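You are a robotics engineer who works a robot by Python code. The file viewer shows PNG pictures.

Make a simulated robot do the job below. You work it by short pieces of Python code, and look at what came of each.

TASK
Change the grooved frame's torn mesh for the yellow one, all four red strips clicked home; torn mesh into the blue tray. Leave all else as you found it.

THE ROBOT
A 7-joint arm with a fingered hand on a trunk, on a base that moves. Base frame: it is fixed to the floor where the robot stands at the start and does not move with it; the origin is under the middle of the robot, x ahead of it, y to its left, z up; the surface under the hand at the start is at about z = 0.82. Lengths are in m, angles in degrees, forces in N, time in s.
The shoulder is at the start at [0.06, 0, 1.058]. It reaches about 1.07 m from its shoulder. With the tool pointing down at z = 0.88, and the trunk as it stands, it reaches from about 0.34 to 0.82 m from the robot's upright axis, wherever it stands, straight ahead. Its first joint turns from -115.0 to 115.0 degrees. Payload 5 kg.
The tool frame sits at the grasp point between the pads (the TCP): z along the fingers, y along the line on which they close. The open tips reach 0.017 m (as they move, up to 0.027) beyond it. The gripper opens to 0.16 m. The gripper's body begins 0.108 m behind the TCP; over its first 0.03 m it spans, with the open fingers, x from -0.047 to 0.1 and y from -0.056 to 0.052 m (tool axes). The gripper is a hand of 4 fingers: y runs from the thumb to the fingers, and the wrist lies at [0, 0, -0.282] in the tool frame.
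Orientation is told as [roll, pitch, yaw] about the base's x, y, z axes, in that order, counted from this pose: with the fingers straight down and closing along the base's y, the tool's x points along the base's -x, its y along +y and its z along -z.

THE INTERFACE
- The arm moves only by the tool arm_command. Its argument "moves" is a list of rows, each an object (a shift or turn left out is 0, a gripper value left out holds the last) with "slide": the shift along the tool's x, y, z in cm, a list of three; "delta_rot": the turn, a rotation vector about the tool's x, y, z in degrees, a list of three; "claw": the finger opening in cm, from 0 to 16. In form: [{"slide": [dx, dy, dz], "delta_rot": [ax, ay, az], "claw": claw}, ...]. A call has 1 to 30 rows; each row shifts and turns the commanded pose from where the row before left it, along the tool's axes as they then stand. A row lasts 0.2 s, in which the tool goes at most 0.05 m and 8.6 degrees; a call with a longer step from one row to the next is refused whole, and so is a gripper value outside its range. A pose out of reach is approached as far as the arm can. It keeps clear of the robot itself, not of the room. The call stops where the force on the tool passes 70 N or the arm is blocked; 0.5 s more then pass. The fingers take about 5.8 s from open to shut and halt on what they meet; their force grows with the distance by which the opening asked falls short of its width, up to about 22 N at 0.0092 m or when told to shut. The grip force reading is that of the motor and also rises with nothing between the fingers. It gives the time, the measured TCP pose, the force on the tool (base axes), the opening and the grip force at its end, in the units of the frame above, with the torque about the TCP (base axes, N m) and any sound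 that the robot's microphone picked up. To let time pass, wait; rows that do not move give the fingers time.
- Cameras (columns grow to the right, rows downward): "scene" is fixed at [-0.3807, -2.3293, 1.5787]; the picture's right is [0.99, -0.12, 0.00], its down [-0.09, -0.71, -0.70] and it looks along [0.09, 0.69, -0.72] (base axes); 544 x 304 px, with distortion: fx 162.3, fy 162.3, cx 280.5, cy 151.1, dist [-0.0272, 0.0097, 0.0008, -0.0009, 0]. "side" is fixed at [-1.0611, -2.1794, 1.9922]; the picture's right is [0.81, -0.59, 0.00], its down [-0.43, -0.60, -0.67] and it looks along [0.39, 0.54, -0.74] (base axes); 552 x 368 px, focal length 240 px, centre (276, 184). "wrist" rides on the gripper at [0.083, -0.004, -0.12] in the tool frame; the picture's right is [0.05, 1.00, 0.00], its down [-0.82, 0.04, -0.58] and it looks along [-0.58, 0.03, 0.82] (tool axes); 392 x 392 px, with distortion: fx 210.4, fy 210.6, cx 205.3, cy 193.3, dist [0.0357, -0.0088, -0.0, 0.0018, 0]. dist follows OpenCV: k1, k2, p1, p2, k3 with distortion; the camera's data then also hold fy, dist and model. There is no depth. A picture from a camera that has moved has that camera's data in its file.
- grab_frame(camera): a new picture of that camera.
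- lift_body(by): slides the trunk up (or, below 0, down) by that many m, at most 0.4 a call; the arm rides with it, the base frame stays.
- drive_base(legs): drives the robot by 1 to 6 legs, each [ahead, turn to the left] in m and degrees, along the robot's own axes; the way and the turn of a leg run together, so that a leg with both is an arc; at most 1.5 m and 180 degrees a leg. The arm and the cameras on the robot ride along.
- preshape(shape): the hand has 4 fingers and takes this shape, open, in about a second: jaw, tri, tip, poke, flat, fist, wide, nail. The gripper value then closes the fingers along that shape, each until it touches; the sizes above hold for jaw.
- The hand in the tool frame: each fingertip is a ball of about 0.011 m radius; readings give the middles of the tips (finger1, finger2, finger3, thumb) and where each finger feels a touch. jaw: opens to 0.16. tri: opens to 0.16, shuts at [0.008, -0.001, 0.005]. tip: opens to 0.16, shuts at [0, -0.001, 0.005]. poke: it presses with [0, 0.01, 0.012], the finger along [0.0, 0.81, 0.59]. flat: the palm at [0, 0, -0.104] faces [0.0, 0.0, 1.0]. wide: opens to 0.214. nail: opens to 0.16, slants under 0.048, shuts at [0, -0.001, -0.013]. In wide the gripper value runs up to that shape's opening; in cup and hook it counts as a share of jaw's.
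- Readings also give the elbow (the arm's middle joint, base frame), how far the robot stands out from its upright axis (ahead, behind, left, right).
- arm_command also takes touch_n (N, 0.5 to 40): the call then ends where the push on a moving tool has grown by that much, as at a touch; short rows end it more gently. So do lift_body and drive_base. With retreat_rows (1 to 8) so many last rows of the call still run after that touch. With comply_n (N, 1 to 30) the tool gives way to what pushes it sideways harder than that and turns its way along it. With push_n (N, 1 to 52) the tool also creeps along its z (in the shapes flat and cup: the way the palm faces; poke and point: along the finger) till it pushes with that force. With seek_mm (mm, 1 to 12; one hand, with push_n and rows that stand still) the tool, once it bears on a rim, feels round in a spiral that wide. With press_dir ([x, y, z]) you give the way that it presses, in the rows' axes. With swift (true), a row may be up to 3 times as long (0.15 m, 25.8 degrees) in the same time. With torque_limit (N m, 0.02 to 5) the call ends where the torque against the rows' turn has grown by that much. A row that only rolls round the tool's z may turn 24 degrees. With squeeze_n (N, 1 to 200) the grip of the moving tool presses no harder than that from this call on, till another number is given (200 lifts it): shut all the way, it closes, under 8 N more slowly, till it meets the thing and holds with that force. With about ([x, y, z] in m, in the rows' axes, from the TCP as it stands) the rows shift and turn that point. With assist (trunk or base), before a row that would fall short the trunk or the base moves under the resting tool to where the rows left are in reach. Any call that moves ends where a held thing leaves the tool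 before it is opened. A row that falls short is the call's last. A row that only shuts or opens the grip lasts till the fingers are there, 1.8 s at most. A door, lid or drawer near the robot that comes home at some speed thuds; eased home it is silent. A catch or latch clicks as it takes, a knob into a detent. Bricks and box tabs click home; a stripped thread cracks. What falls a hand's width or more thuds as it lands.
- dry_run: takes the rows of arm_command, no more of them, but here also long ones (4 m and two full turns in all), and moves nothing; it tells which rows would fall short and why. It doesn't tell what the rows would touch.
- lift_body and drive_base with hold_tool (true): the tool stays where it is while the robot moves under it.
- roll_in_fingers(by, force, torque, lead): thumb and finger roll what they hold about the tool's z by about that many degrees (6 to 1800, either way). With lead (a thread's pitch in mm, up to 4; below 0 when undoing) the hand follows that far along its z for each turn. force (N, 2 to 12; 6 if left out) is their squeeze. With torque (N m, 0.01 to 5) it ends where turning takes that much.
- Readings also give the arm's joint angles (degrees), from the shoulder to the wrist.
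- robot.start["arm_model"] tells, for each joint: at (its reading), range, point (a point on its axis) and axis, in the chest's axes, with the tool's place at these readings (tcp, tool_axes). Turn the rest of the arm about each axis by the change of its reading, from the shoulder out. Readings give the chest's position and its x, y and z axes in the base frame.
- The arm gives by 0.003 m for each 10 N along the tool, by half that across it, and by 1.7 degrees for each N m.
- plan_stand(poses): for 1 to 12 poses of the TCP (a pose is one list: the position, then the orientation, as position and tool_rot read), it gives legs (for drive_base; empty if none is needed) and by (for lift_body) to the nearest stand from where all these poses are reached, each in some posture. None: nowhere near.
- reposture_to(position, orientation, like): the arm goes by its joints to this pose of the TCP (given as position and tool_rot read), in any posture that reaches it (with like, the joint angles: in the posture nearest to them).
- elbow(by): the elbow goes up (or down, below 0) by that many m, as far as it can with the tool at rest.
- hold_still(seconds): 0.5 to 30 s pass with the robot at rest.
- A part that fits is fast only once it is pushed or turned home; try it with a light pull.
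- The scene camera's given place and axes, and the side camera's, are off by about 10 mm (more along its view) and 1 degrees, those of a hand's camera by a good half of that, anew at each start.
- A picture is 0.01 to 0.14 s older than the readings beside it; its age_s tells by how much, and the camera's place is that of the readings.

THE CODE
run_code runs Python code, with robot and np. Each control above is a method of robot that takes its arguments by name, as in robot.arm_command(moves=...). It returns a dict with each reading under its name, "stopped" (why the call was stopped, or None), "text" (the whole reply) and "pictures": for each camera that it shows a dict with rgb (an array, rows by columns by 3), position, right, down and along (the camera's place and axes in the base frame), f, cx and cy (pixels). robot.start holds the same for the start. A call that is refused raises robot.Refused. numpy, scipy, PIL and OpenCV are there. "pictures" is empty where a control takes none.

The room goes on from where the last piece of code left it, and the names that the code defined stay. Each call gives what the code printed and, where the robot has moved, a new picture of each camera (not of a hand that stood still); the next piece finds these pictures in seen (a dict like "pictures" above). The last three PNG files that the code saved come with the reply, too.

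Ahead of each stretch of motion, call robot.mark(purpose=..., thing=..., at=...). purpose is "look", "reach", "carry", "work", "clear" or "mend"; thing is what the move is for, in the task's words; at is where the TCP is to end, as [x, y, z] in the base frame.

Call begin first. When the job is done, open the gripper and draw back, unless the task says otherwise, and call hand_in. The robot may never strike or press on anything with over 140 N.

Request:
begin()

```text
The code runs in /workdir/runs/start0.
clock: 0.0
position: [0.4219, 0.345, 1.053]
tool_rot: [0.0, 0.1, 0.0]
wrist_force: [-0.4, 0.5, 0.0]
wrist_torque: [-0.03, -0.04, 0.0]
gripper_width: 0.16
gripper_force: 0.2
shape: jaw
fingertips: [[0.0303, 0.0904, 0.0069], [0.0002, 0.0895, 0.007], [-0.0303, 0.089, 0.0069], [-0.0001, -0.0918, 0.0035]]
joint angles: [-24.1, 12.4, 22.5, 98.0, -29.2, 83.8, -66.3]
elbow: [0.1633, 0.0625, 1.426]
trunk travel left (down, up): [-0.667, 0.323]
robot x, y, heading: [-0.0005, 0.0005, 0.1]
stands out: [0.483, 0.302, 0.447, 0.345]
chest position: [0.0002, -0.0009, 1.0577]
chest axes: [[1.0, 0.0, 0.0], [0.0, 1.0, -0.0002], [0.0, 0.0002, 1.0]]
at 0 s; pictures: scene, wrist, side
```

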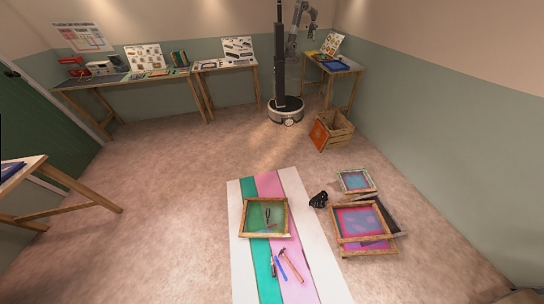

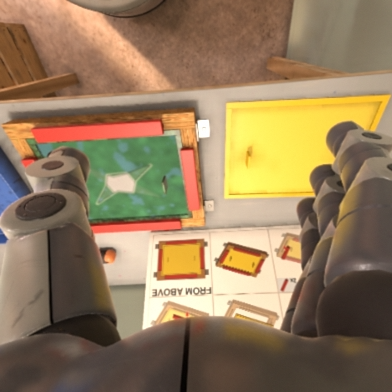

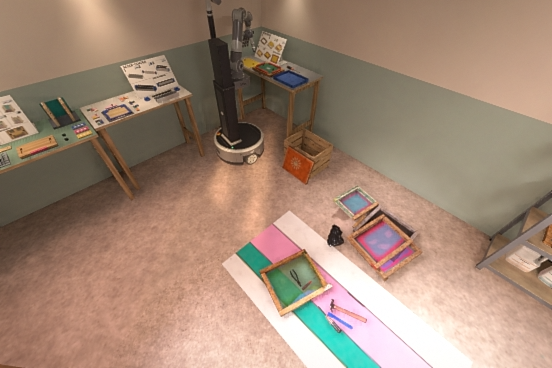

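```python
import cv2
from PIL import Image
print(robot.start.keys())
P=robot.start['pictures']
for k,v in P.items():
    print(k,{a:b for a,b in v.items() if a!='rgb'})
def up(img,name,box=None,s=3):
    im=Image.fromarray(np.asarray(img).astype(np.uint8))
    if box: im=im.crop(box)
    im=im.resize((int(im.width*s),int(im.height*s)),Image.LANCZOS); im.save(name)
up(P['wrist']['rgb'],'w.png',s=3)
up(P['scene']['rgb'],'s.png',(260,0,380,110),8)
up(P['side']['rgb'],'d.png',(210,0,340,110),8)
print(robot.start['arm_model'])
```

```text
dict_keys(['stopped', 'text', 'clock', 'position', 'tool_rot', 'wrist_force', 'wrist_torque', 'gripper_width', 'gripper_force', 'shape', 'fingertips', 'joint angles', 'elbow', 'trunk travel left (down, up)', 'robot x, y, heading', 'stands out', 'chest position', 'chest axes', 'pictures', 'arm_model'])
scene {'position': array([-0.3807, -2.3293,  1.5787]), 'right': array([ 0.9924, -0.123 ,  0.    ]), 'down': array([-0.0881, -0.7112, -0.6974]), 'along': array([ 0.0858,  0.6922, -0.7166]), 'f': 162.3, 'cx': 280.5, 'cy': 151.1, 'fy': 162.3, 'dist': array([-0.0272,  0.0097,  0.0008, -0.0009,  0.    ]), 'model': 'radial', 'age_s': 0.116}
wrist {'position': array([0.3386, 0.3403, 1.1734]), 'right': array([-0.051 ,  0.9987,  0.    ]), 'down': array([0.8156, 0.0416, 0.5771]), 'along': array([ 0.5763,  0.0295, -0.8167]), 'f': 210.4, 'cx': 205.3, 'cy': 193.3, 'fy': 210.6, 'dist': array([ 0.0357, -0.0088, -0.    ,  0.0018,  0.    ]), 'model': 'radial', 'age_s': 0.029}
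side {'position': array([-1.0611, -2.1794,  1.9922]), 'right': array([ 0.811 , -0.5851,  0.    ]), 'down': array([-0.4338, -0.6013, -0.671 ]), 'along': array([ 0.3926,  0.5442, -0.7414]), 'f': 240.1, 'cx': 276.0, 'cy': 184.0, 'age_s': 0.108}
{'at': [-24.1, 12.36, 22.53, 97.98, -29.15, 83.78, -66.34], 'range': [[-112.0, 112.0], [-18.0, 155.0], [-147.0, 147.0], [2.0, 147.0], [-164.0, 164.0], [-164.0, 164.0], [-172.0, 172.0]], 'point': [[0.06, -0.0001, -0.0999], [0.06, -0.0002, 0.0001], [0.0826, 0.01, 0.1134], [0.1619, 0.062, 0.3702], [0.2529, 0.1573, 0.3657], [0.4223, 0.3442, 0.2771], [0.4223, 0.3442, 0.2071]], 'axis': [[0.0, 0.0002, -1.0], [-0.4083, 0.9128, 0.0001], [0.1953, 0.0872, 0.9769], [-0.7189, 0.6903, 0.0821], [0.6336, 0.6992, -0.3313], [-0.3474, 0.7932, -0.5001], [0.0001, 0.0001, -1.0]], 'slides': [False, False, False, False, False, False, False], 'tcp': [0.4223, 0.3443, -0.0046], 'tool_axes': [[-1.0, 0.0, -0.0001], [0.0, 1.0, 0.0001], [0.0001, 0.0001, -1.0]]}
at 0 s; pictures: w.png, s.png, d.png
```

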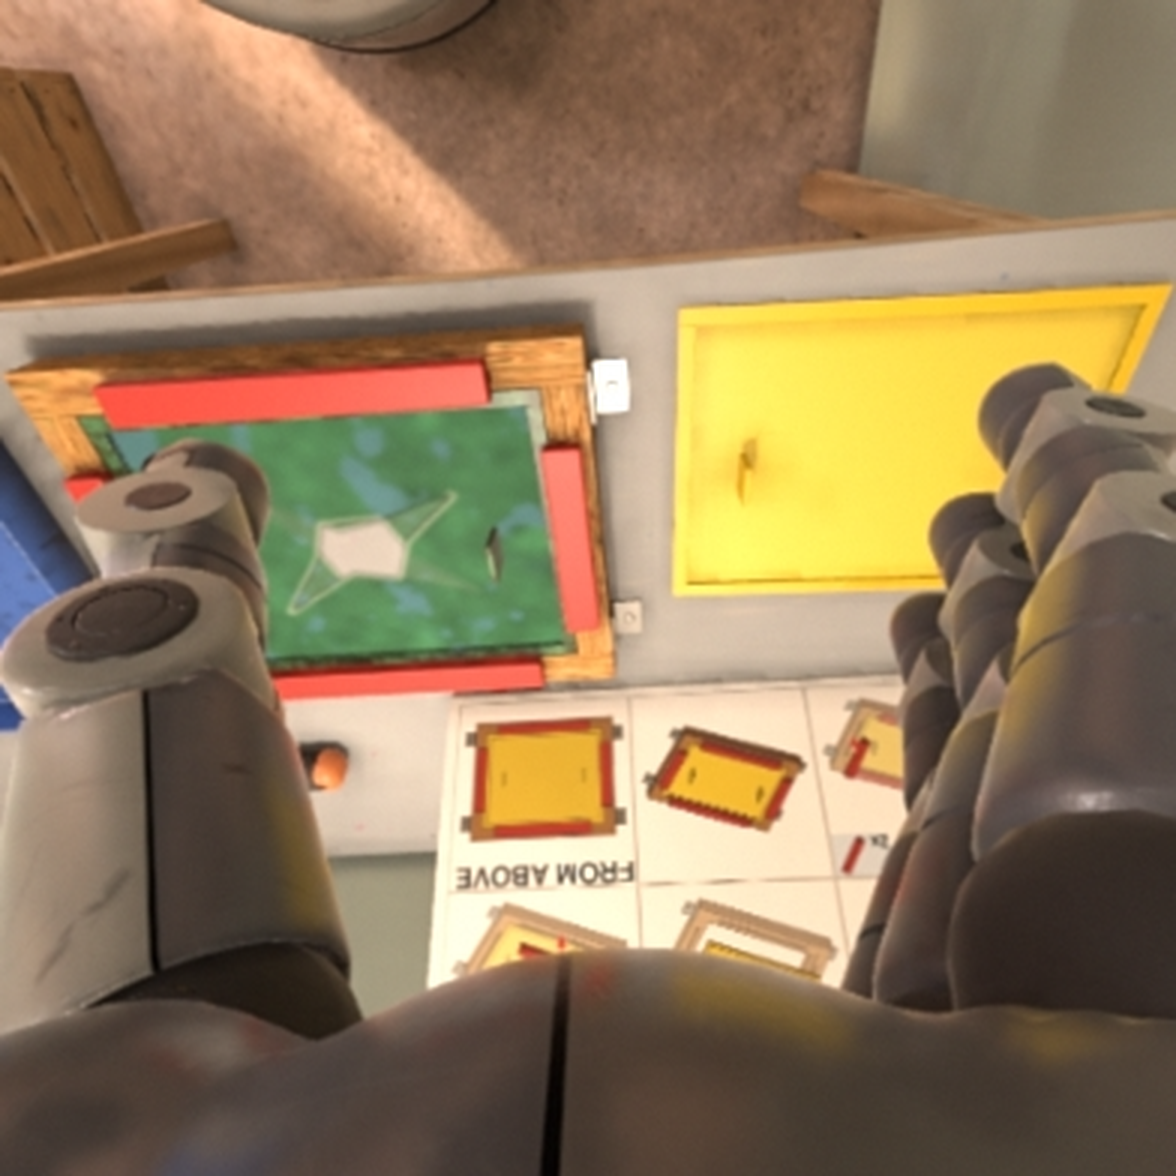

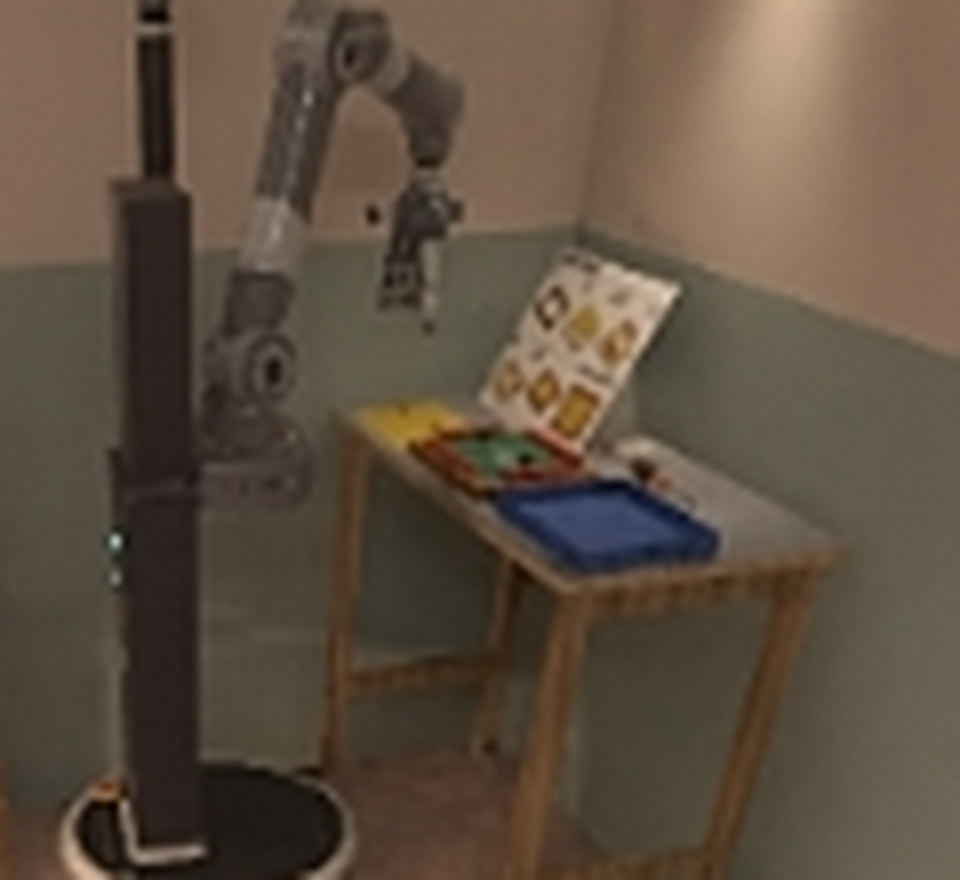

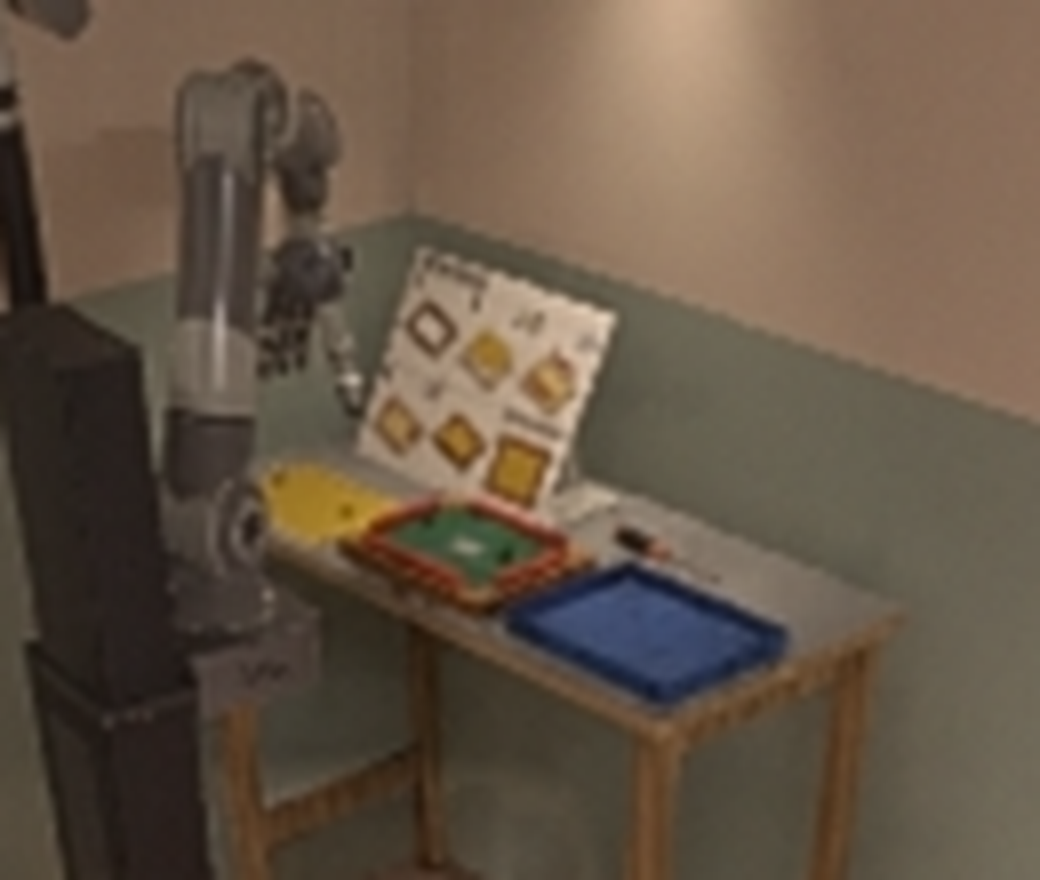

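```python
from scipy.spatial.transform import Rotation as Rot
def K_of(p):
    return np.array([[p['f'],0,p['cx']],[0,p.get('fy',p['f']),p['cy']],[0,0,1.]])
def D_of(p): return np.array(p.get('dist',np.zeros(5)),float)
def R_of(p): return np.stack([p['right'],p['down'],p['along']],1).astype(float)
def ray(p,u,v):
    n=cv2.undistortPoints(np.array([[[u,v]]],float),K_of(p),D_of(p))[0,0]
    d=R_of(p)@np.array([n[0],n[1],1]); return np.array(p['position'],float),d/np.linalg.norm(d)
def bp(p,u,v,z):
    o,d=ray(p,u,v); return o+d*(z-o[2])/d[2]
def proj(p,X):
    X=np.atleast_2d(np.array(X,float)); c=(X-p['position'])@R_of(p)
    x=c[:,0]/c[:,2]; y=c[:,1]/c[:,2]; k1,k2,p1,p2,k3=D_of(p); r2=x*x+y*y
    g=1+k1*r2+k2*r2*r2+k3*r2**3
    xd=x*g+2*p1*x*y+p2*(r2+2*x*x); yd=y*g+p1*(r2+2*y*y)+2*p2*x*y
    K=K_of(p); o=np.stack([K[0,0]*xd+K[0,2],K[1,1]*yd+K[1,2]],1)
    o[(c[:,2]<=0)|(r2>4.5)]=-1e4
    return o
def tri(obs):
    A=np.zeros((3,3));b=np.zeros(3)
    for p,u,v in obs:
        o,d=ray(p,u,v);M=np.eye(3)-np.outer(d,d);A+=M;b+=M@o
    X=np.linalg.solve(A,b)
    return X,[np.round(proj(p,X)[0]-[u,v],1) for p,u,v in obs]
def grab(cam='wrist',n=6):
    ims=[]
    for i in range(n):
        r=robot.grab_frame(camera=cam); p=r['pictures'][cam]; ims.append(p['rgb'].astype(float))
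    p=dict(p); p['rgb']=np.mean(ims,0); return p
def ortho(p,z,xr,yr,res=0.0005,name=None,grid=0.02):
    # picture: up = +x, left = +y
    xs=np.arange(xr[1],xr[0],-res); ys=np.arange(yr[1],yr[0],-res)
    X,Y=np.meshgrid(xs,ys,indexing='ij')
    uv=proj(p,np.stack([X.ravel(),Y.ravel(),np.full(X.size,z)],1)).astype(np.float32)
    im=cv2.remap(np.asarray(p['rgb']).astype(np.float32),uv[:,0].reshape(X.shape),uv[:,1].reshape(X.shape),cv2.INTER_CUBIC)
    im=np.clip(im,0,255).astype(np.uint8).copy()
    if grid:
        ov=im.copy()
        for x in np.arange(np.ceil(xr[0]/grid)*grid,xr[1],grid):
            r=int(round((xr[1]-x)/res)); cv2.line(ov,(0,r),(im.shape[1],r),(0,255,255),1)
        for y in np.arange(np.ceil(yr[0]/grid)*grid,yr[1],grid):
            c=int(round((yr[1]-y)/res)); cv2.line(ov,(c,0),(c,im.shape[0]),(0,255,255),1)
        im=cv2.addWeighted(ov,0.25,im,0.75,0)
        for x in np.arange(np.ceil(xr[0]/grid)*grid,xr[1],grid):
            r=int(round((xr[1]-x)/res)); cv2.putText(im,'%.2f'%x,(0,r),0,0.4,(0,0,255),1)
        for y in np.arange(np.ceil(yr[0]/grid)*grid,yr[1],grid):
            c=int(round((yr[1]-y)/res)); cv2.putText(im,'%.2f'%y,(c-14,10),0,0.35,(0,0,255),1)
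    if name: Image.fromarray(im).save(name)
    return im
np.set_printoptions(precision=4,suppress=True)
r=robot.grab_frame(camera='wrist'); print(r['text'])
W0=grab('wrist',8); S0=grab('side',12); C0=grab('scene',12)
ortho(W0,0.82,(0.25,0.85),(-0.15,0.75),0.00075,'o.png',0.05)
up(S0['rgb'],'d.png',(235,20,330,100),12)
up(W0['rgb'][::-1,::-1],'w.png',(70,50,320,200),5)
print(robot.grab_frame(camera='wrist')['text'])
```

```text
taken
taken
at 0 s; pictures: o.png, d.png, w.png
```

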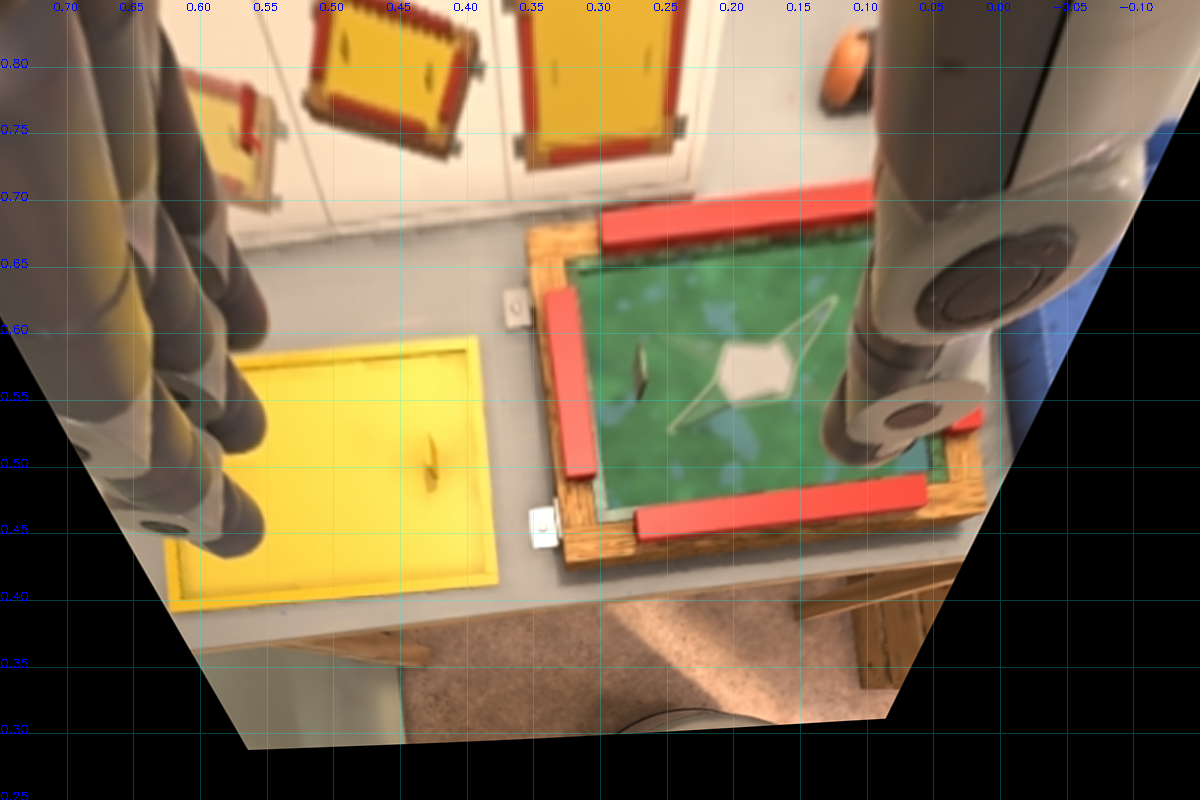

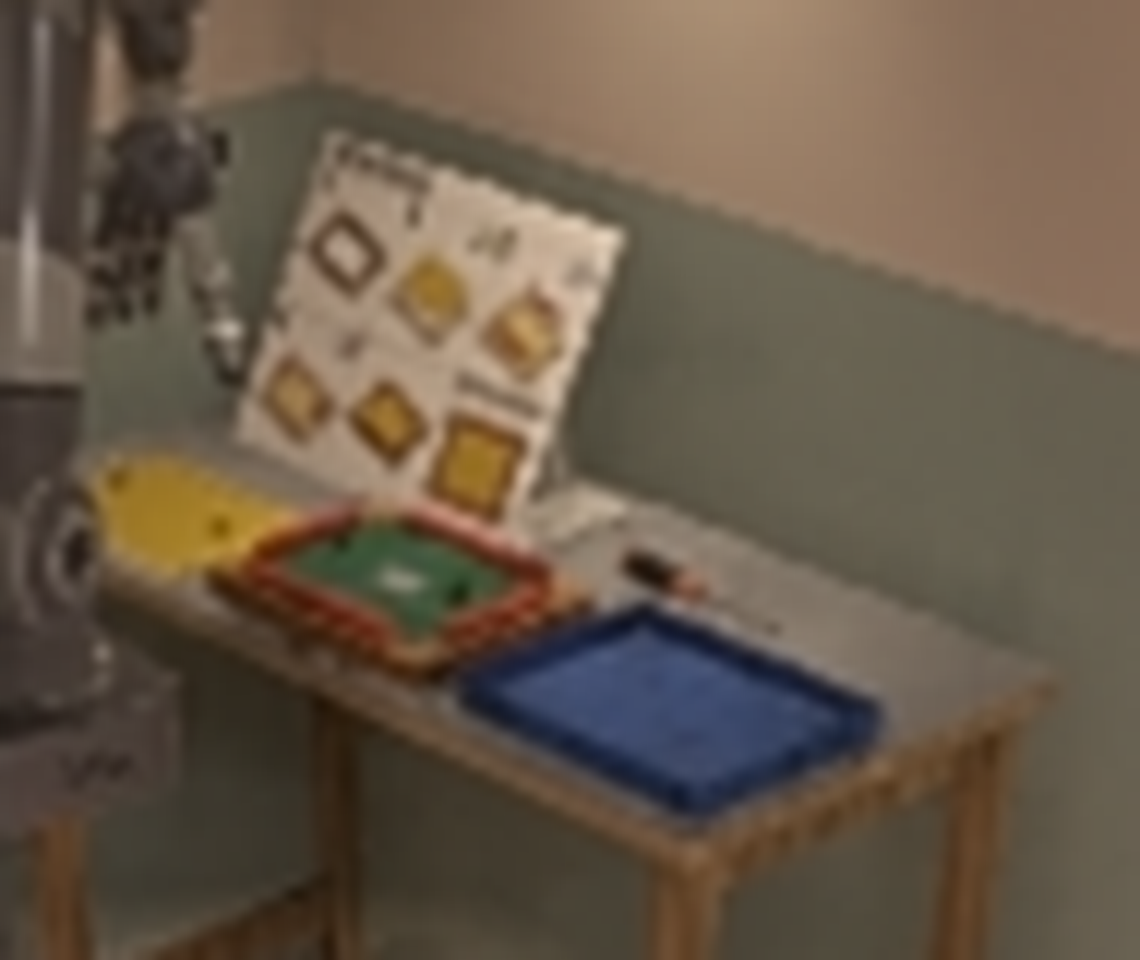

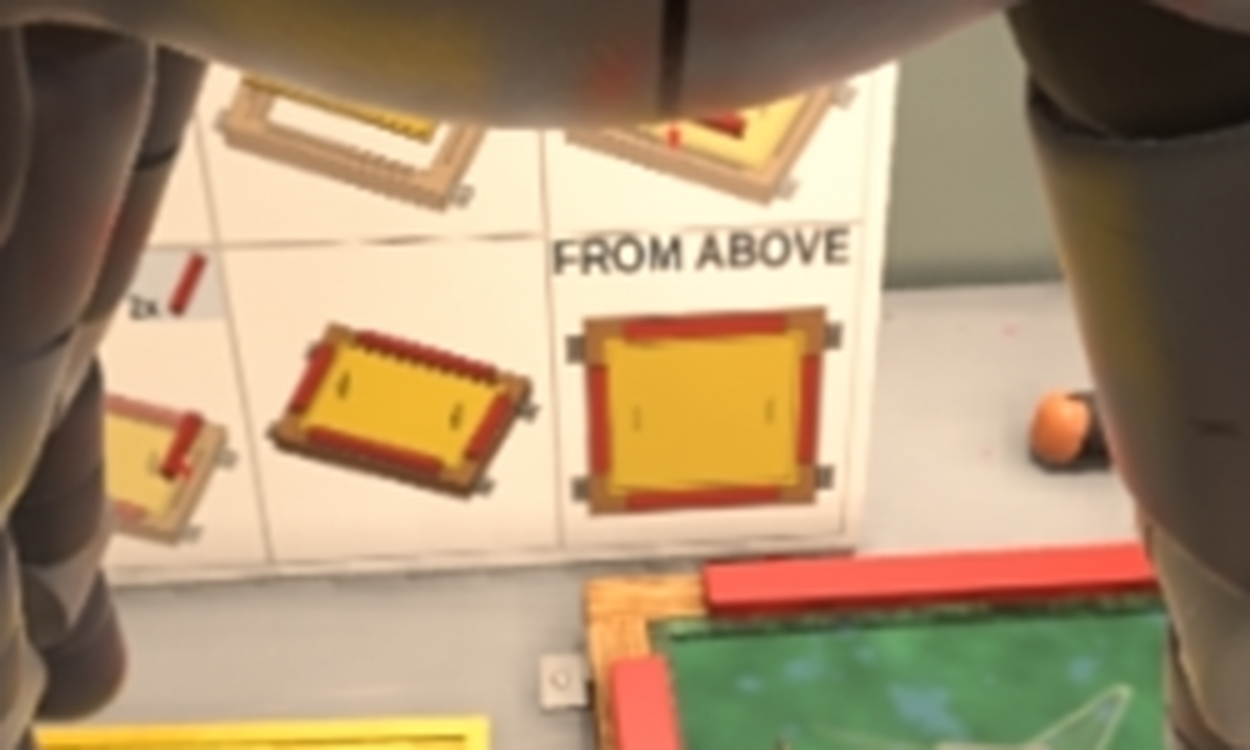

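```python
R0=np.diag([-1.,1,-1])
def Rm(rpy): return Rot.from_euler('xyz',rpy,degrees=True).as_matrix()@R0
def rpy_of(R): return Rot.from_matrix(R@R0.T).as_euler('xyz',degrees=True)
ST={'r':robot.start,'p':np.array(robot.start['position'],float),'R':Rm(robot.start['tool_rot']),'claw':16.0}
def sync(r=None):
    r=r or ST['r']; ST['p']=np.array(r['position'],float); ST['R']=Rm(r['tool_rot'])
def mkrows(poses,claws=None):
    p,R=ST['p'].copy(),ST['R'].copy(); rows=[]
    for i,(q,Q) in enumerate(poses):
        row={'slide':[float(a) for a in R.T@(q-p)*100],'delta_rot':[float(a) for a in Rot.from_matrix(R.T@Q).as_rotvec(degrees=True)]}
        if claws is not None and claws[i] is not None: row['claw']=float(claws[i])
        rows.append(row); p,R=q,Q
    return rows
def seg(p0,R0_,p1,R1,step=0.03,astep=7,n=None):
    rv=Rot.from_matrix(R0_.T@R1).as_rotvec()
    n=n or max(1,int(np.ceil(np.linalg.norm(p1-p0)/step-1e-9)),int(np.ceil(np.degrees(np.linalg.norm(rv))/astep-1e-9)))
    return [(p0+(p1-p0)*t,R0_@Rot.from_rotvec(rv*t).as_matrix()) for t in np.arange(1,n+1)/n]
def brief(r):
    skip=('elbow','trunk','robot x','stands','chest','shape')
    print('\n'.join(l for l in r['text'].split('\n') if not l.startswith(skip)))
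def run(poses,claw=None,quiet=False,**kw):
    claws=None
    if claw is not None: claws=claw if isinstance(claw,list) else [claw]*len(poses)
    r=robot.arm_command(moves=mkrows(poses,claws),**kw); ST['r']=r
    if r['stopped'] or 'push_n' in kw or 'comply_n' in kw: sync(r)
    else: ST['p'],ST['R']=poses[-1][0].copy(),poses[-1][1].copy()
    if not quiet: brief(r)
    return r
def goto(p,rpy=None,claw=None,step=0.03,astep=7,n=None,**kw):
    R=ST['R'] if rpy is None else Rm(rpy)
    return run(seg(ST['p'],ST['R'],np.array(p,float),R,step,astep,n),claw,**kw)
robot.mark(purpose='look',thing='instruction poster and grooved frame',at=[0.51,0.38,1.02])
r=goto([0.51,0.38,1.02],[0,-30,6])
W1=grab('wrist',8)
up(W1['rgb'][::-1,::-1],'w.png',s=3)
```

```text
clock: 1.5
position: [0.5104, 0.3797, 1.0203]
tool_rot: [-0.2, -29.8, 6.0]
wrist_force: [0.2, 0.7, 0.1]
wrist_torque: [-0.02, 0.01, -0.01]
gripper_width: 0.16
gripper_force: 0.0
fingertips: [[0.0301, 0.0897, 0.0062], [-0.0004, 0.0903, 0.0058], [-0.0308, 0.0906, 0.0061], [-0.0001, -0.0918, 0.0035]]
joint angles: [-32.5, 12.9, 19.5, 107.9, -50.8, 51.2, -35.1]
joints allow a turn about the tool's z of: [210.0, -140.0]
at 2 s; pictures: scene, wrist, side, w.png
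```

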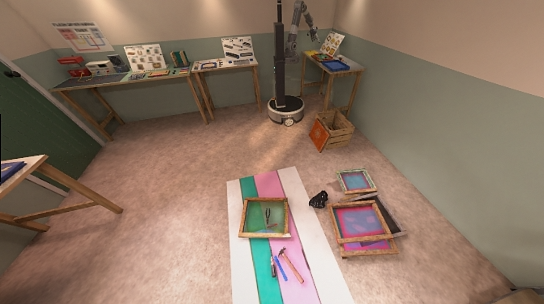

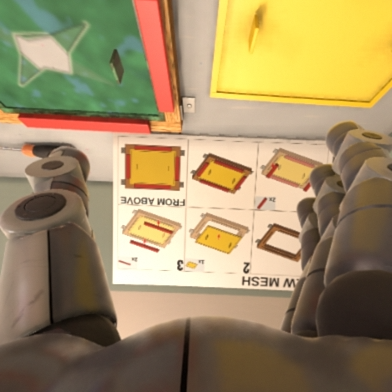

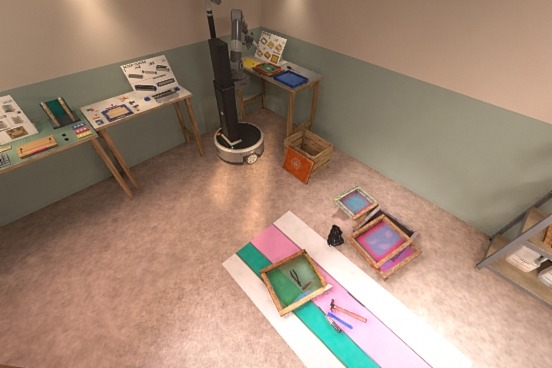

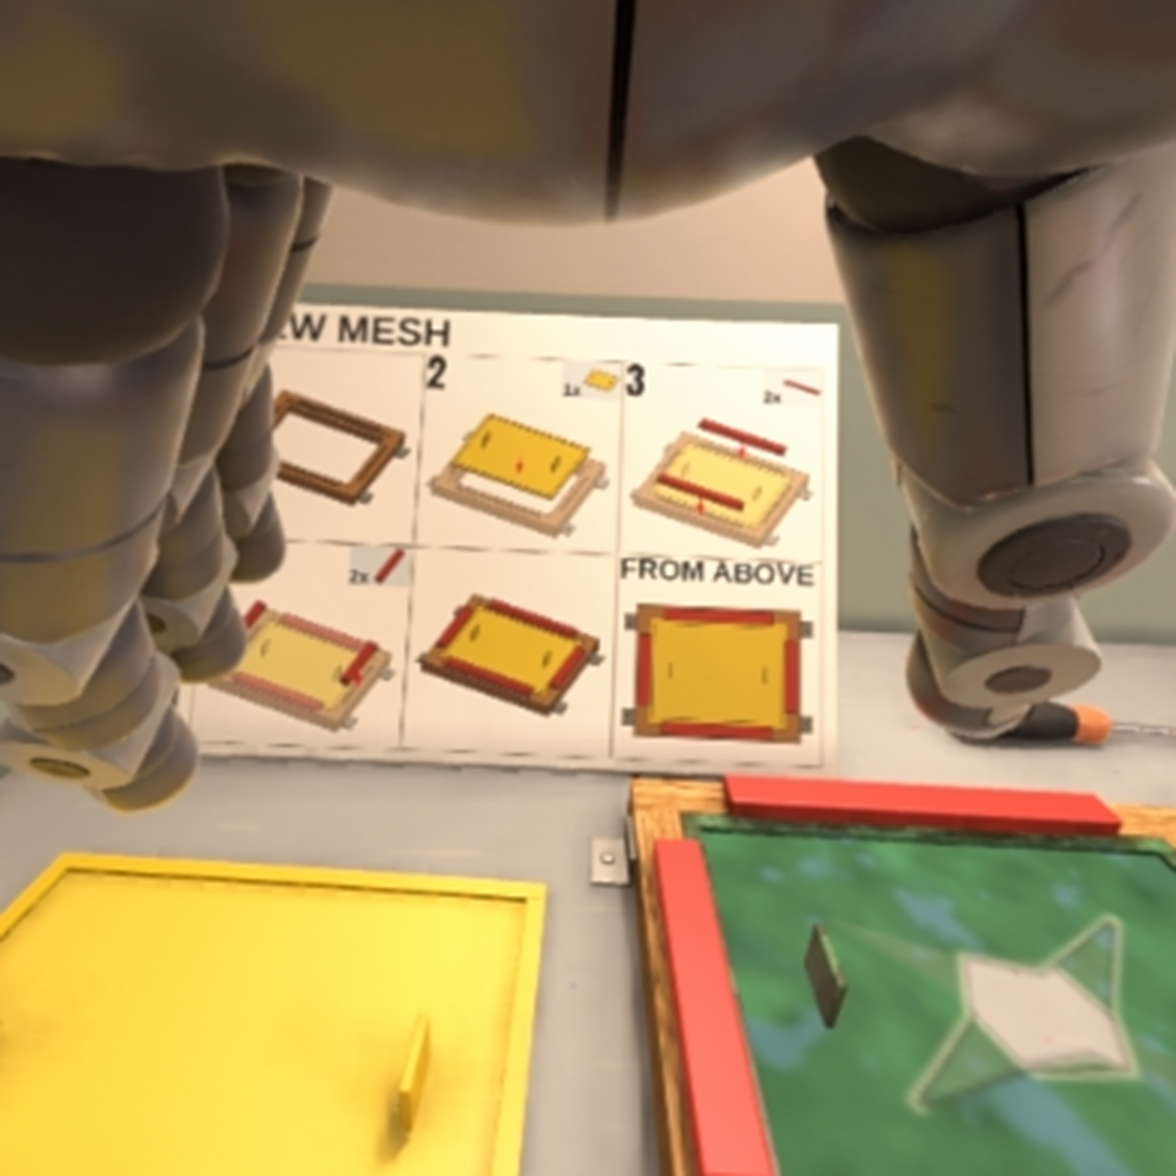

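```python
def zoom(p,box,s=8,name='z.png',tick=10,pts=None,lines=None,gamma=1.0):
    x0,y0,x1,y1=box
    a=np.asarray(p['rgb']).astype(np.float32)[y0:y1,x0:x1]
    a=cv2.resize(a,None,fx=s,fy=s,interpolation=cv2.INTER_CUBIC)
    a=(255*(np.clip(a,0,255)/255)**gamma).astype(np.uint8).copy()
    f=lambda u,v:(int(round((u-x0+.5)*s-.5)),int(round((v-y0+.5)*s-.5)))
    for u in range(-(-x0//tick)*tick,x1,tick):
        cv2.putText(a,str(u),(f(u,0)[0]-12,12),0,0.4,(0,0,255),1)
        for v in range(-(-y0//tick)*tick,y1,tick):
            cv2.circle(a,f(u,v),1,(0,255,255),-1)
    for v in range(-(-y0//tick)*tick,y1,tick): cv2.putText(a,str(v),(0,f(0,v)[1]+4),0,0.4,(0,0,255),1)
    if pts is not None:
        for u,v in proj(p,pts): cv2.circle(a,f(u,v),4,(255,0,255),1)
    if lines is not None:
        for A,B in lines:
            q=proj(p,np.linspace(A,B,12))
            for i in range(11):
                if q[i,0]>-9e3 and q[i+1,0]>-9e3: cv2.line(a,f(*q[i]),f(*q[i+1]),(0,255,255),1,cv2.LINE_AA)
    Image.fromarray(a).save(name)
zoom(W0,(140,90,270,245),8,'a.png')
zoom(W1,(90,0,280,145),7,'b.png')
zoom(W0,(0,100,140,245),8,'c.png')
```

```text
at 2 s; pictures: a.png, b.png, c.png
```

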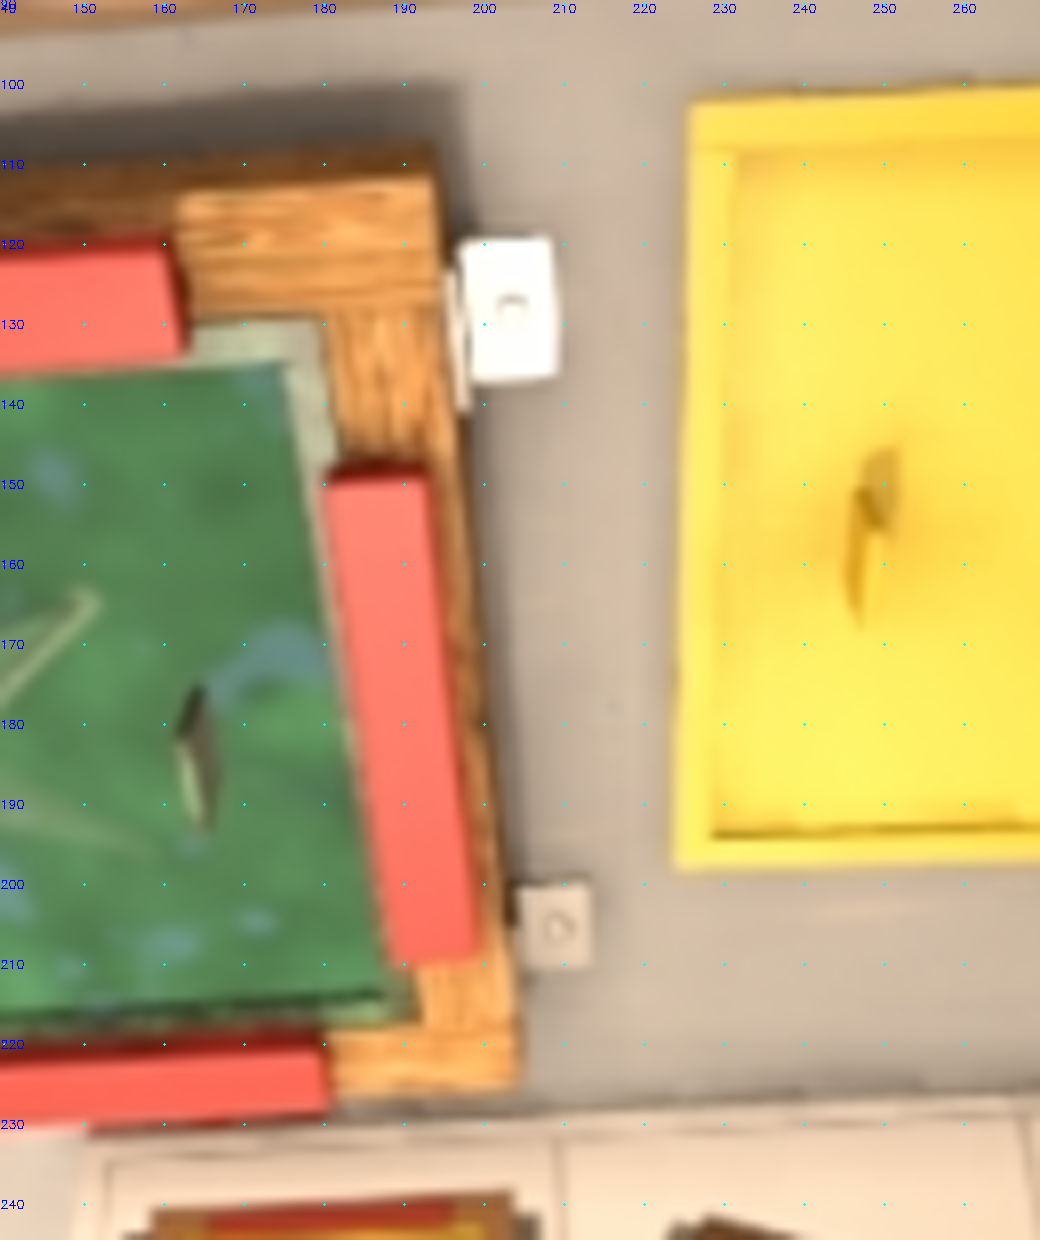

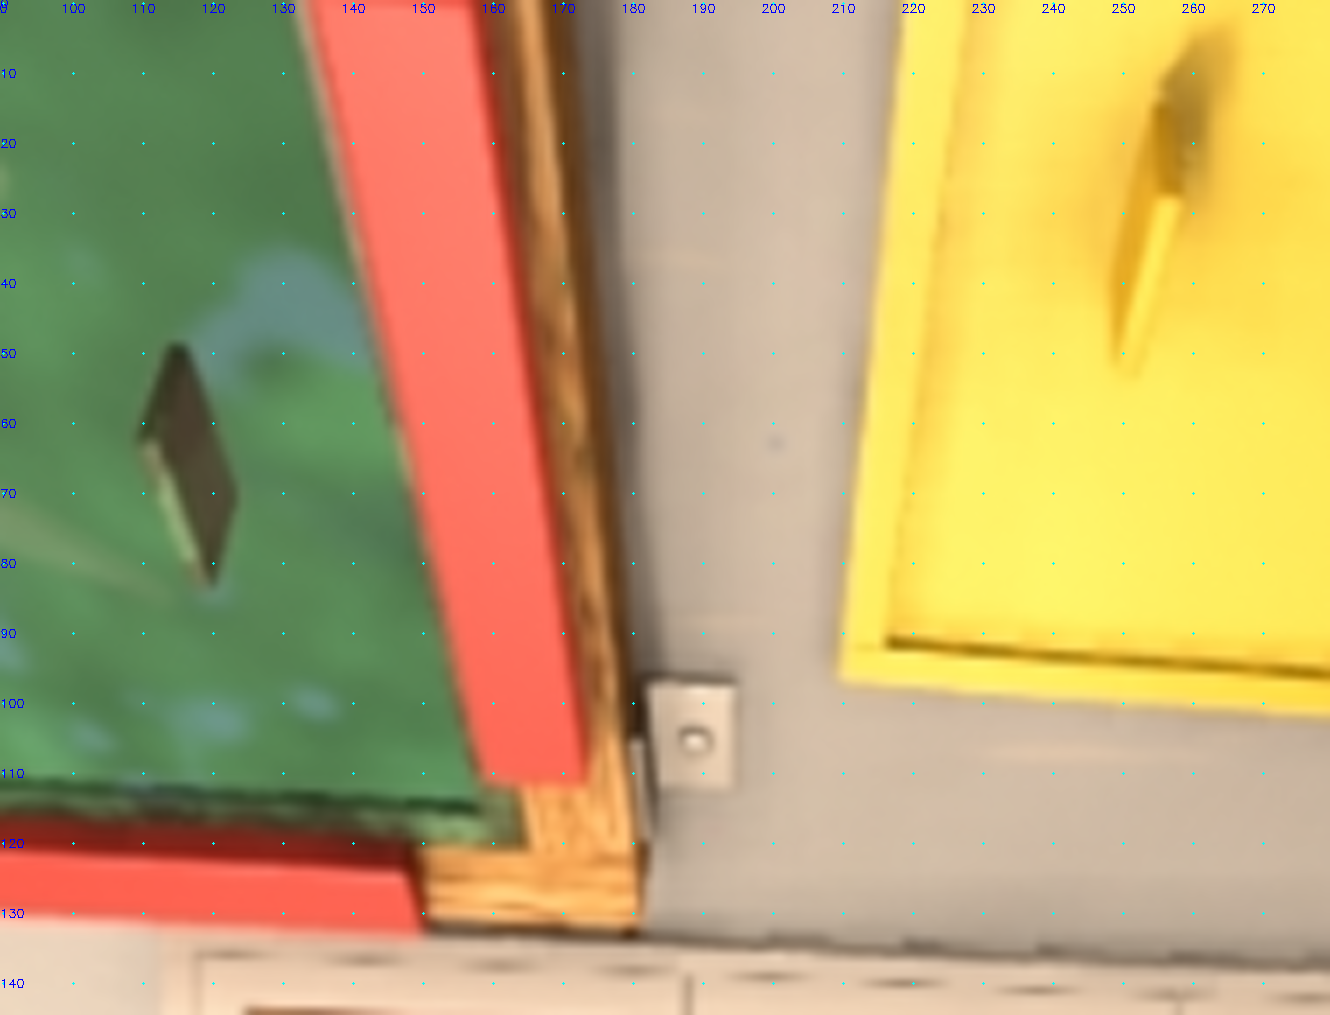

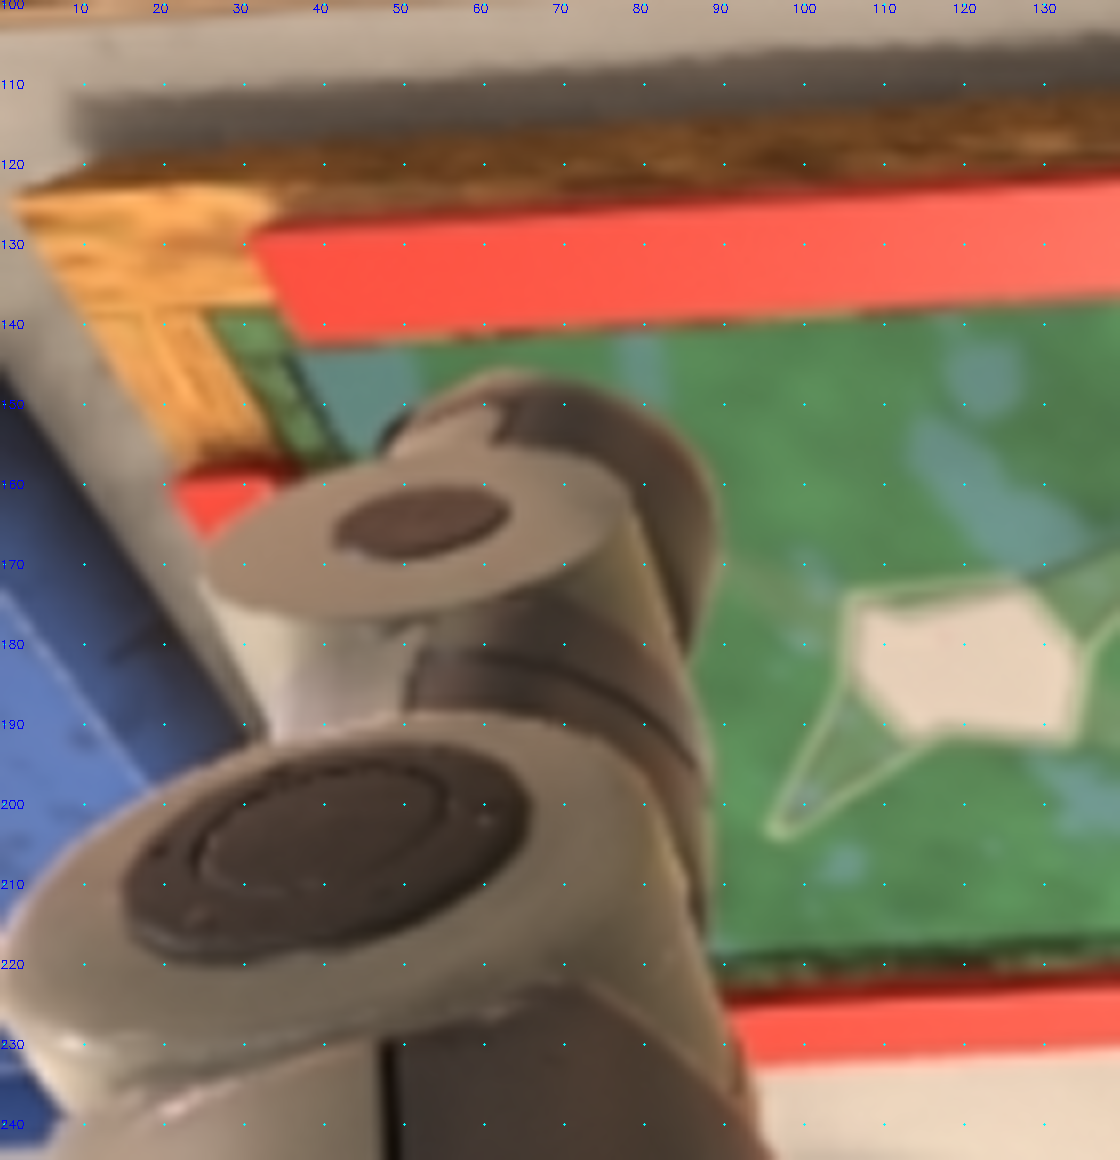

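```python
pairs={'screw':((209.2,205.3),(188.7,105.2)),'ycorner':((223.8,198),(209.4,96.7)),'Lfar_in':((188.5,210.2),(158.7,111.3)),'Lfar_out':((199.2,209.6),(173.5,112)),
'Fl_near':((179.5,220.4),(147.3,123.8)),'Fl_far':((180.8,228.5),(150,133.2)),'fr_farleft':((204.5,225.5),(181,132)),'recess':((192.3,217.3),(165,121)),
'tabbot':((164.3,175),(115,48.5)),'tabtop':((162.3,182),(110.5,62.7)),'tabtopfar':((165,193.5),(119.3,83.5)),'blob':((171.7,204.6),(134.6,100)),'spot':((212.7,177.7),(200.3,62.8)),'poster':((152.8,234.6),(117.5,135.7))}
for k,(a,b) in pairs.items(): print(k,*tri([(W0,*a),(W1,*b)]))
print(W0['position'],W1['position'])
def tool2base(X,r=None):
    r=r or ST['r']; return np.array(r['position'])+np.atleast_2d(X)@Rm(r['tool_rot']).T
zoom(W1,(0,90,392,260),3,'a.png',tick=20,pts=tool2base(r['fingertips']))
```

```text
screw [0.6122 0.3641 0.83  ] [array([0.8, 0.5]), array([-1.1, -0.9])]
ycorner [0.5833 0.3908 0.841 ] [array([0.8, 0.3]), array([-1.1, -0.7])]
Lfar_in [0.612  0.3223 0.8495] [array([0.9, 0.7]), array([-1.3, -1.3])]
Lfar_out [0.605  0.3436 0.8543] [array([0.9, 0.6]), array([-1.2, -1.1])]
Fl_near [0.64   0.3038 0.85  ] [array([0.8, 0.7]), array([-1.2, -1.1])]
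Fl_far [0.6674 0.3053 0.8452] [array([0.6, 0.5]), array([-0.9, -0.8])]
fr_farleft [0.6556 0.3561 0.845 ] [array([0.6, 0.3]), array([-0.8, -0.5])]
recess [0.6334 0.3302 0.8461] [array([0.9, 0.6]), array([-1.2, -1.1])]
tabbot [0.5481 0.2735 0.8259] [array([0.5, 1.3]), array([-1.2, -2.8])]
tabtop [0.5458 0.2747 0.8543] [array([0.6, 1.3]), array([-1.4, -2.8])]
tabtopfar [0.5705 0.2784 0.8547] [array([0.8, 1.2]), array([-1.5, -2.3])]
blob [0.6128 0.2865 0.8334] [array([0.8, 0.9]), array([-1.2, -1.6])]
spot [0.5619 0.3713 0.8045] [array([2.2, 1.2]), array([-3.2, -2.6])]
poster [0.7254 0.2338 0.8123] [array([0.9, 0.8]), array([-1.3, -1.2])]
[0.3386 0.3403 1.1734] [0.3803 0.363  1.082 ]
at 2 s; pictures: a.png
```

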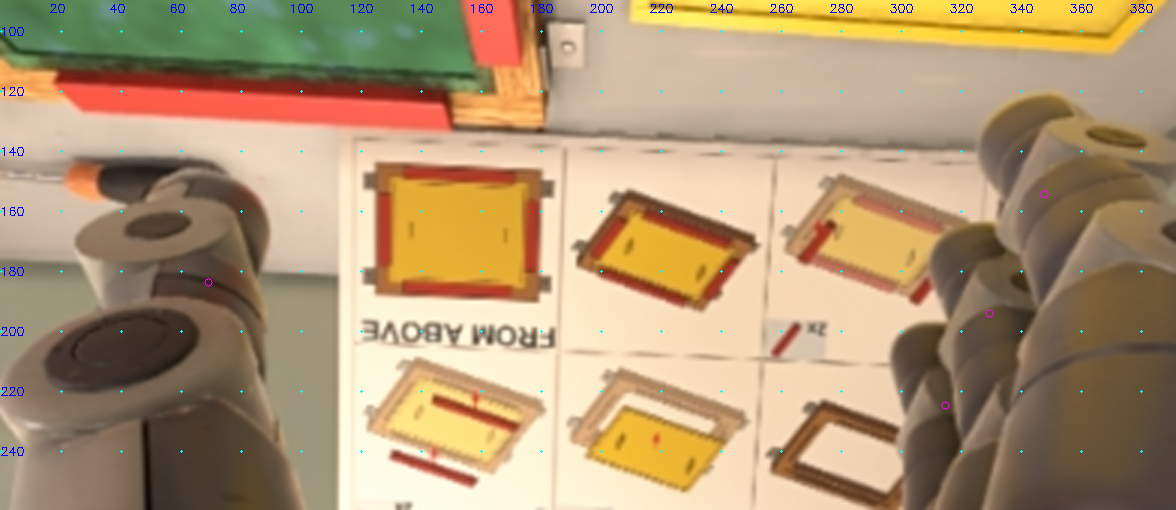

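```python
zoom(W1,(285,110,392,240),9,'a.png')
zoom(W0,(285,110,392,240),9,'b.png')
```

```text
at 2 s; pictures: a.png, b.png
```

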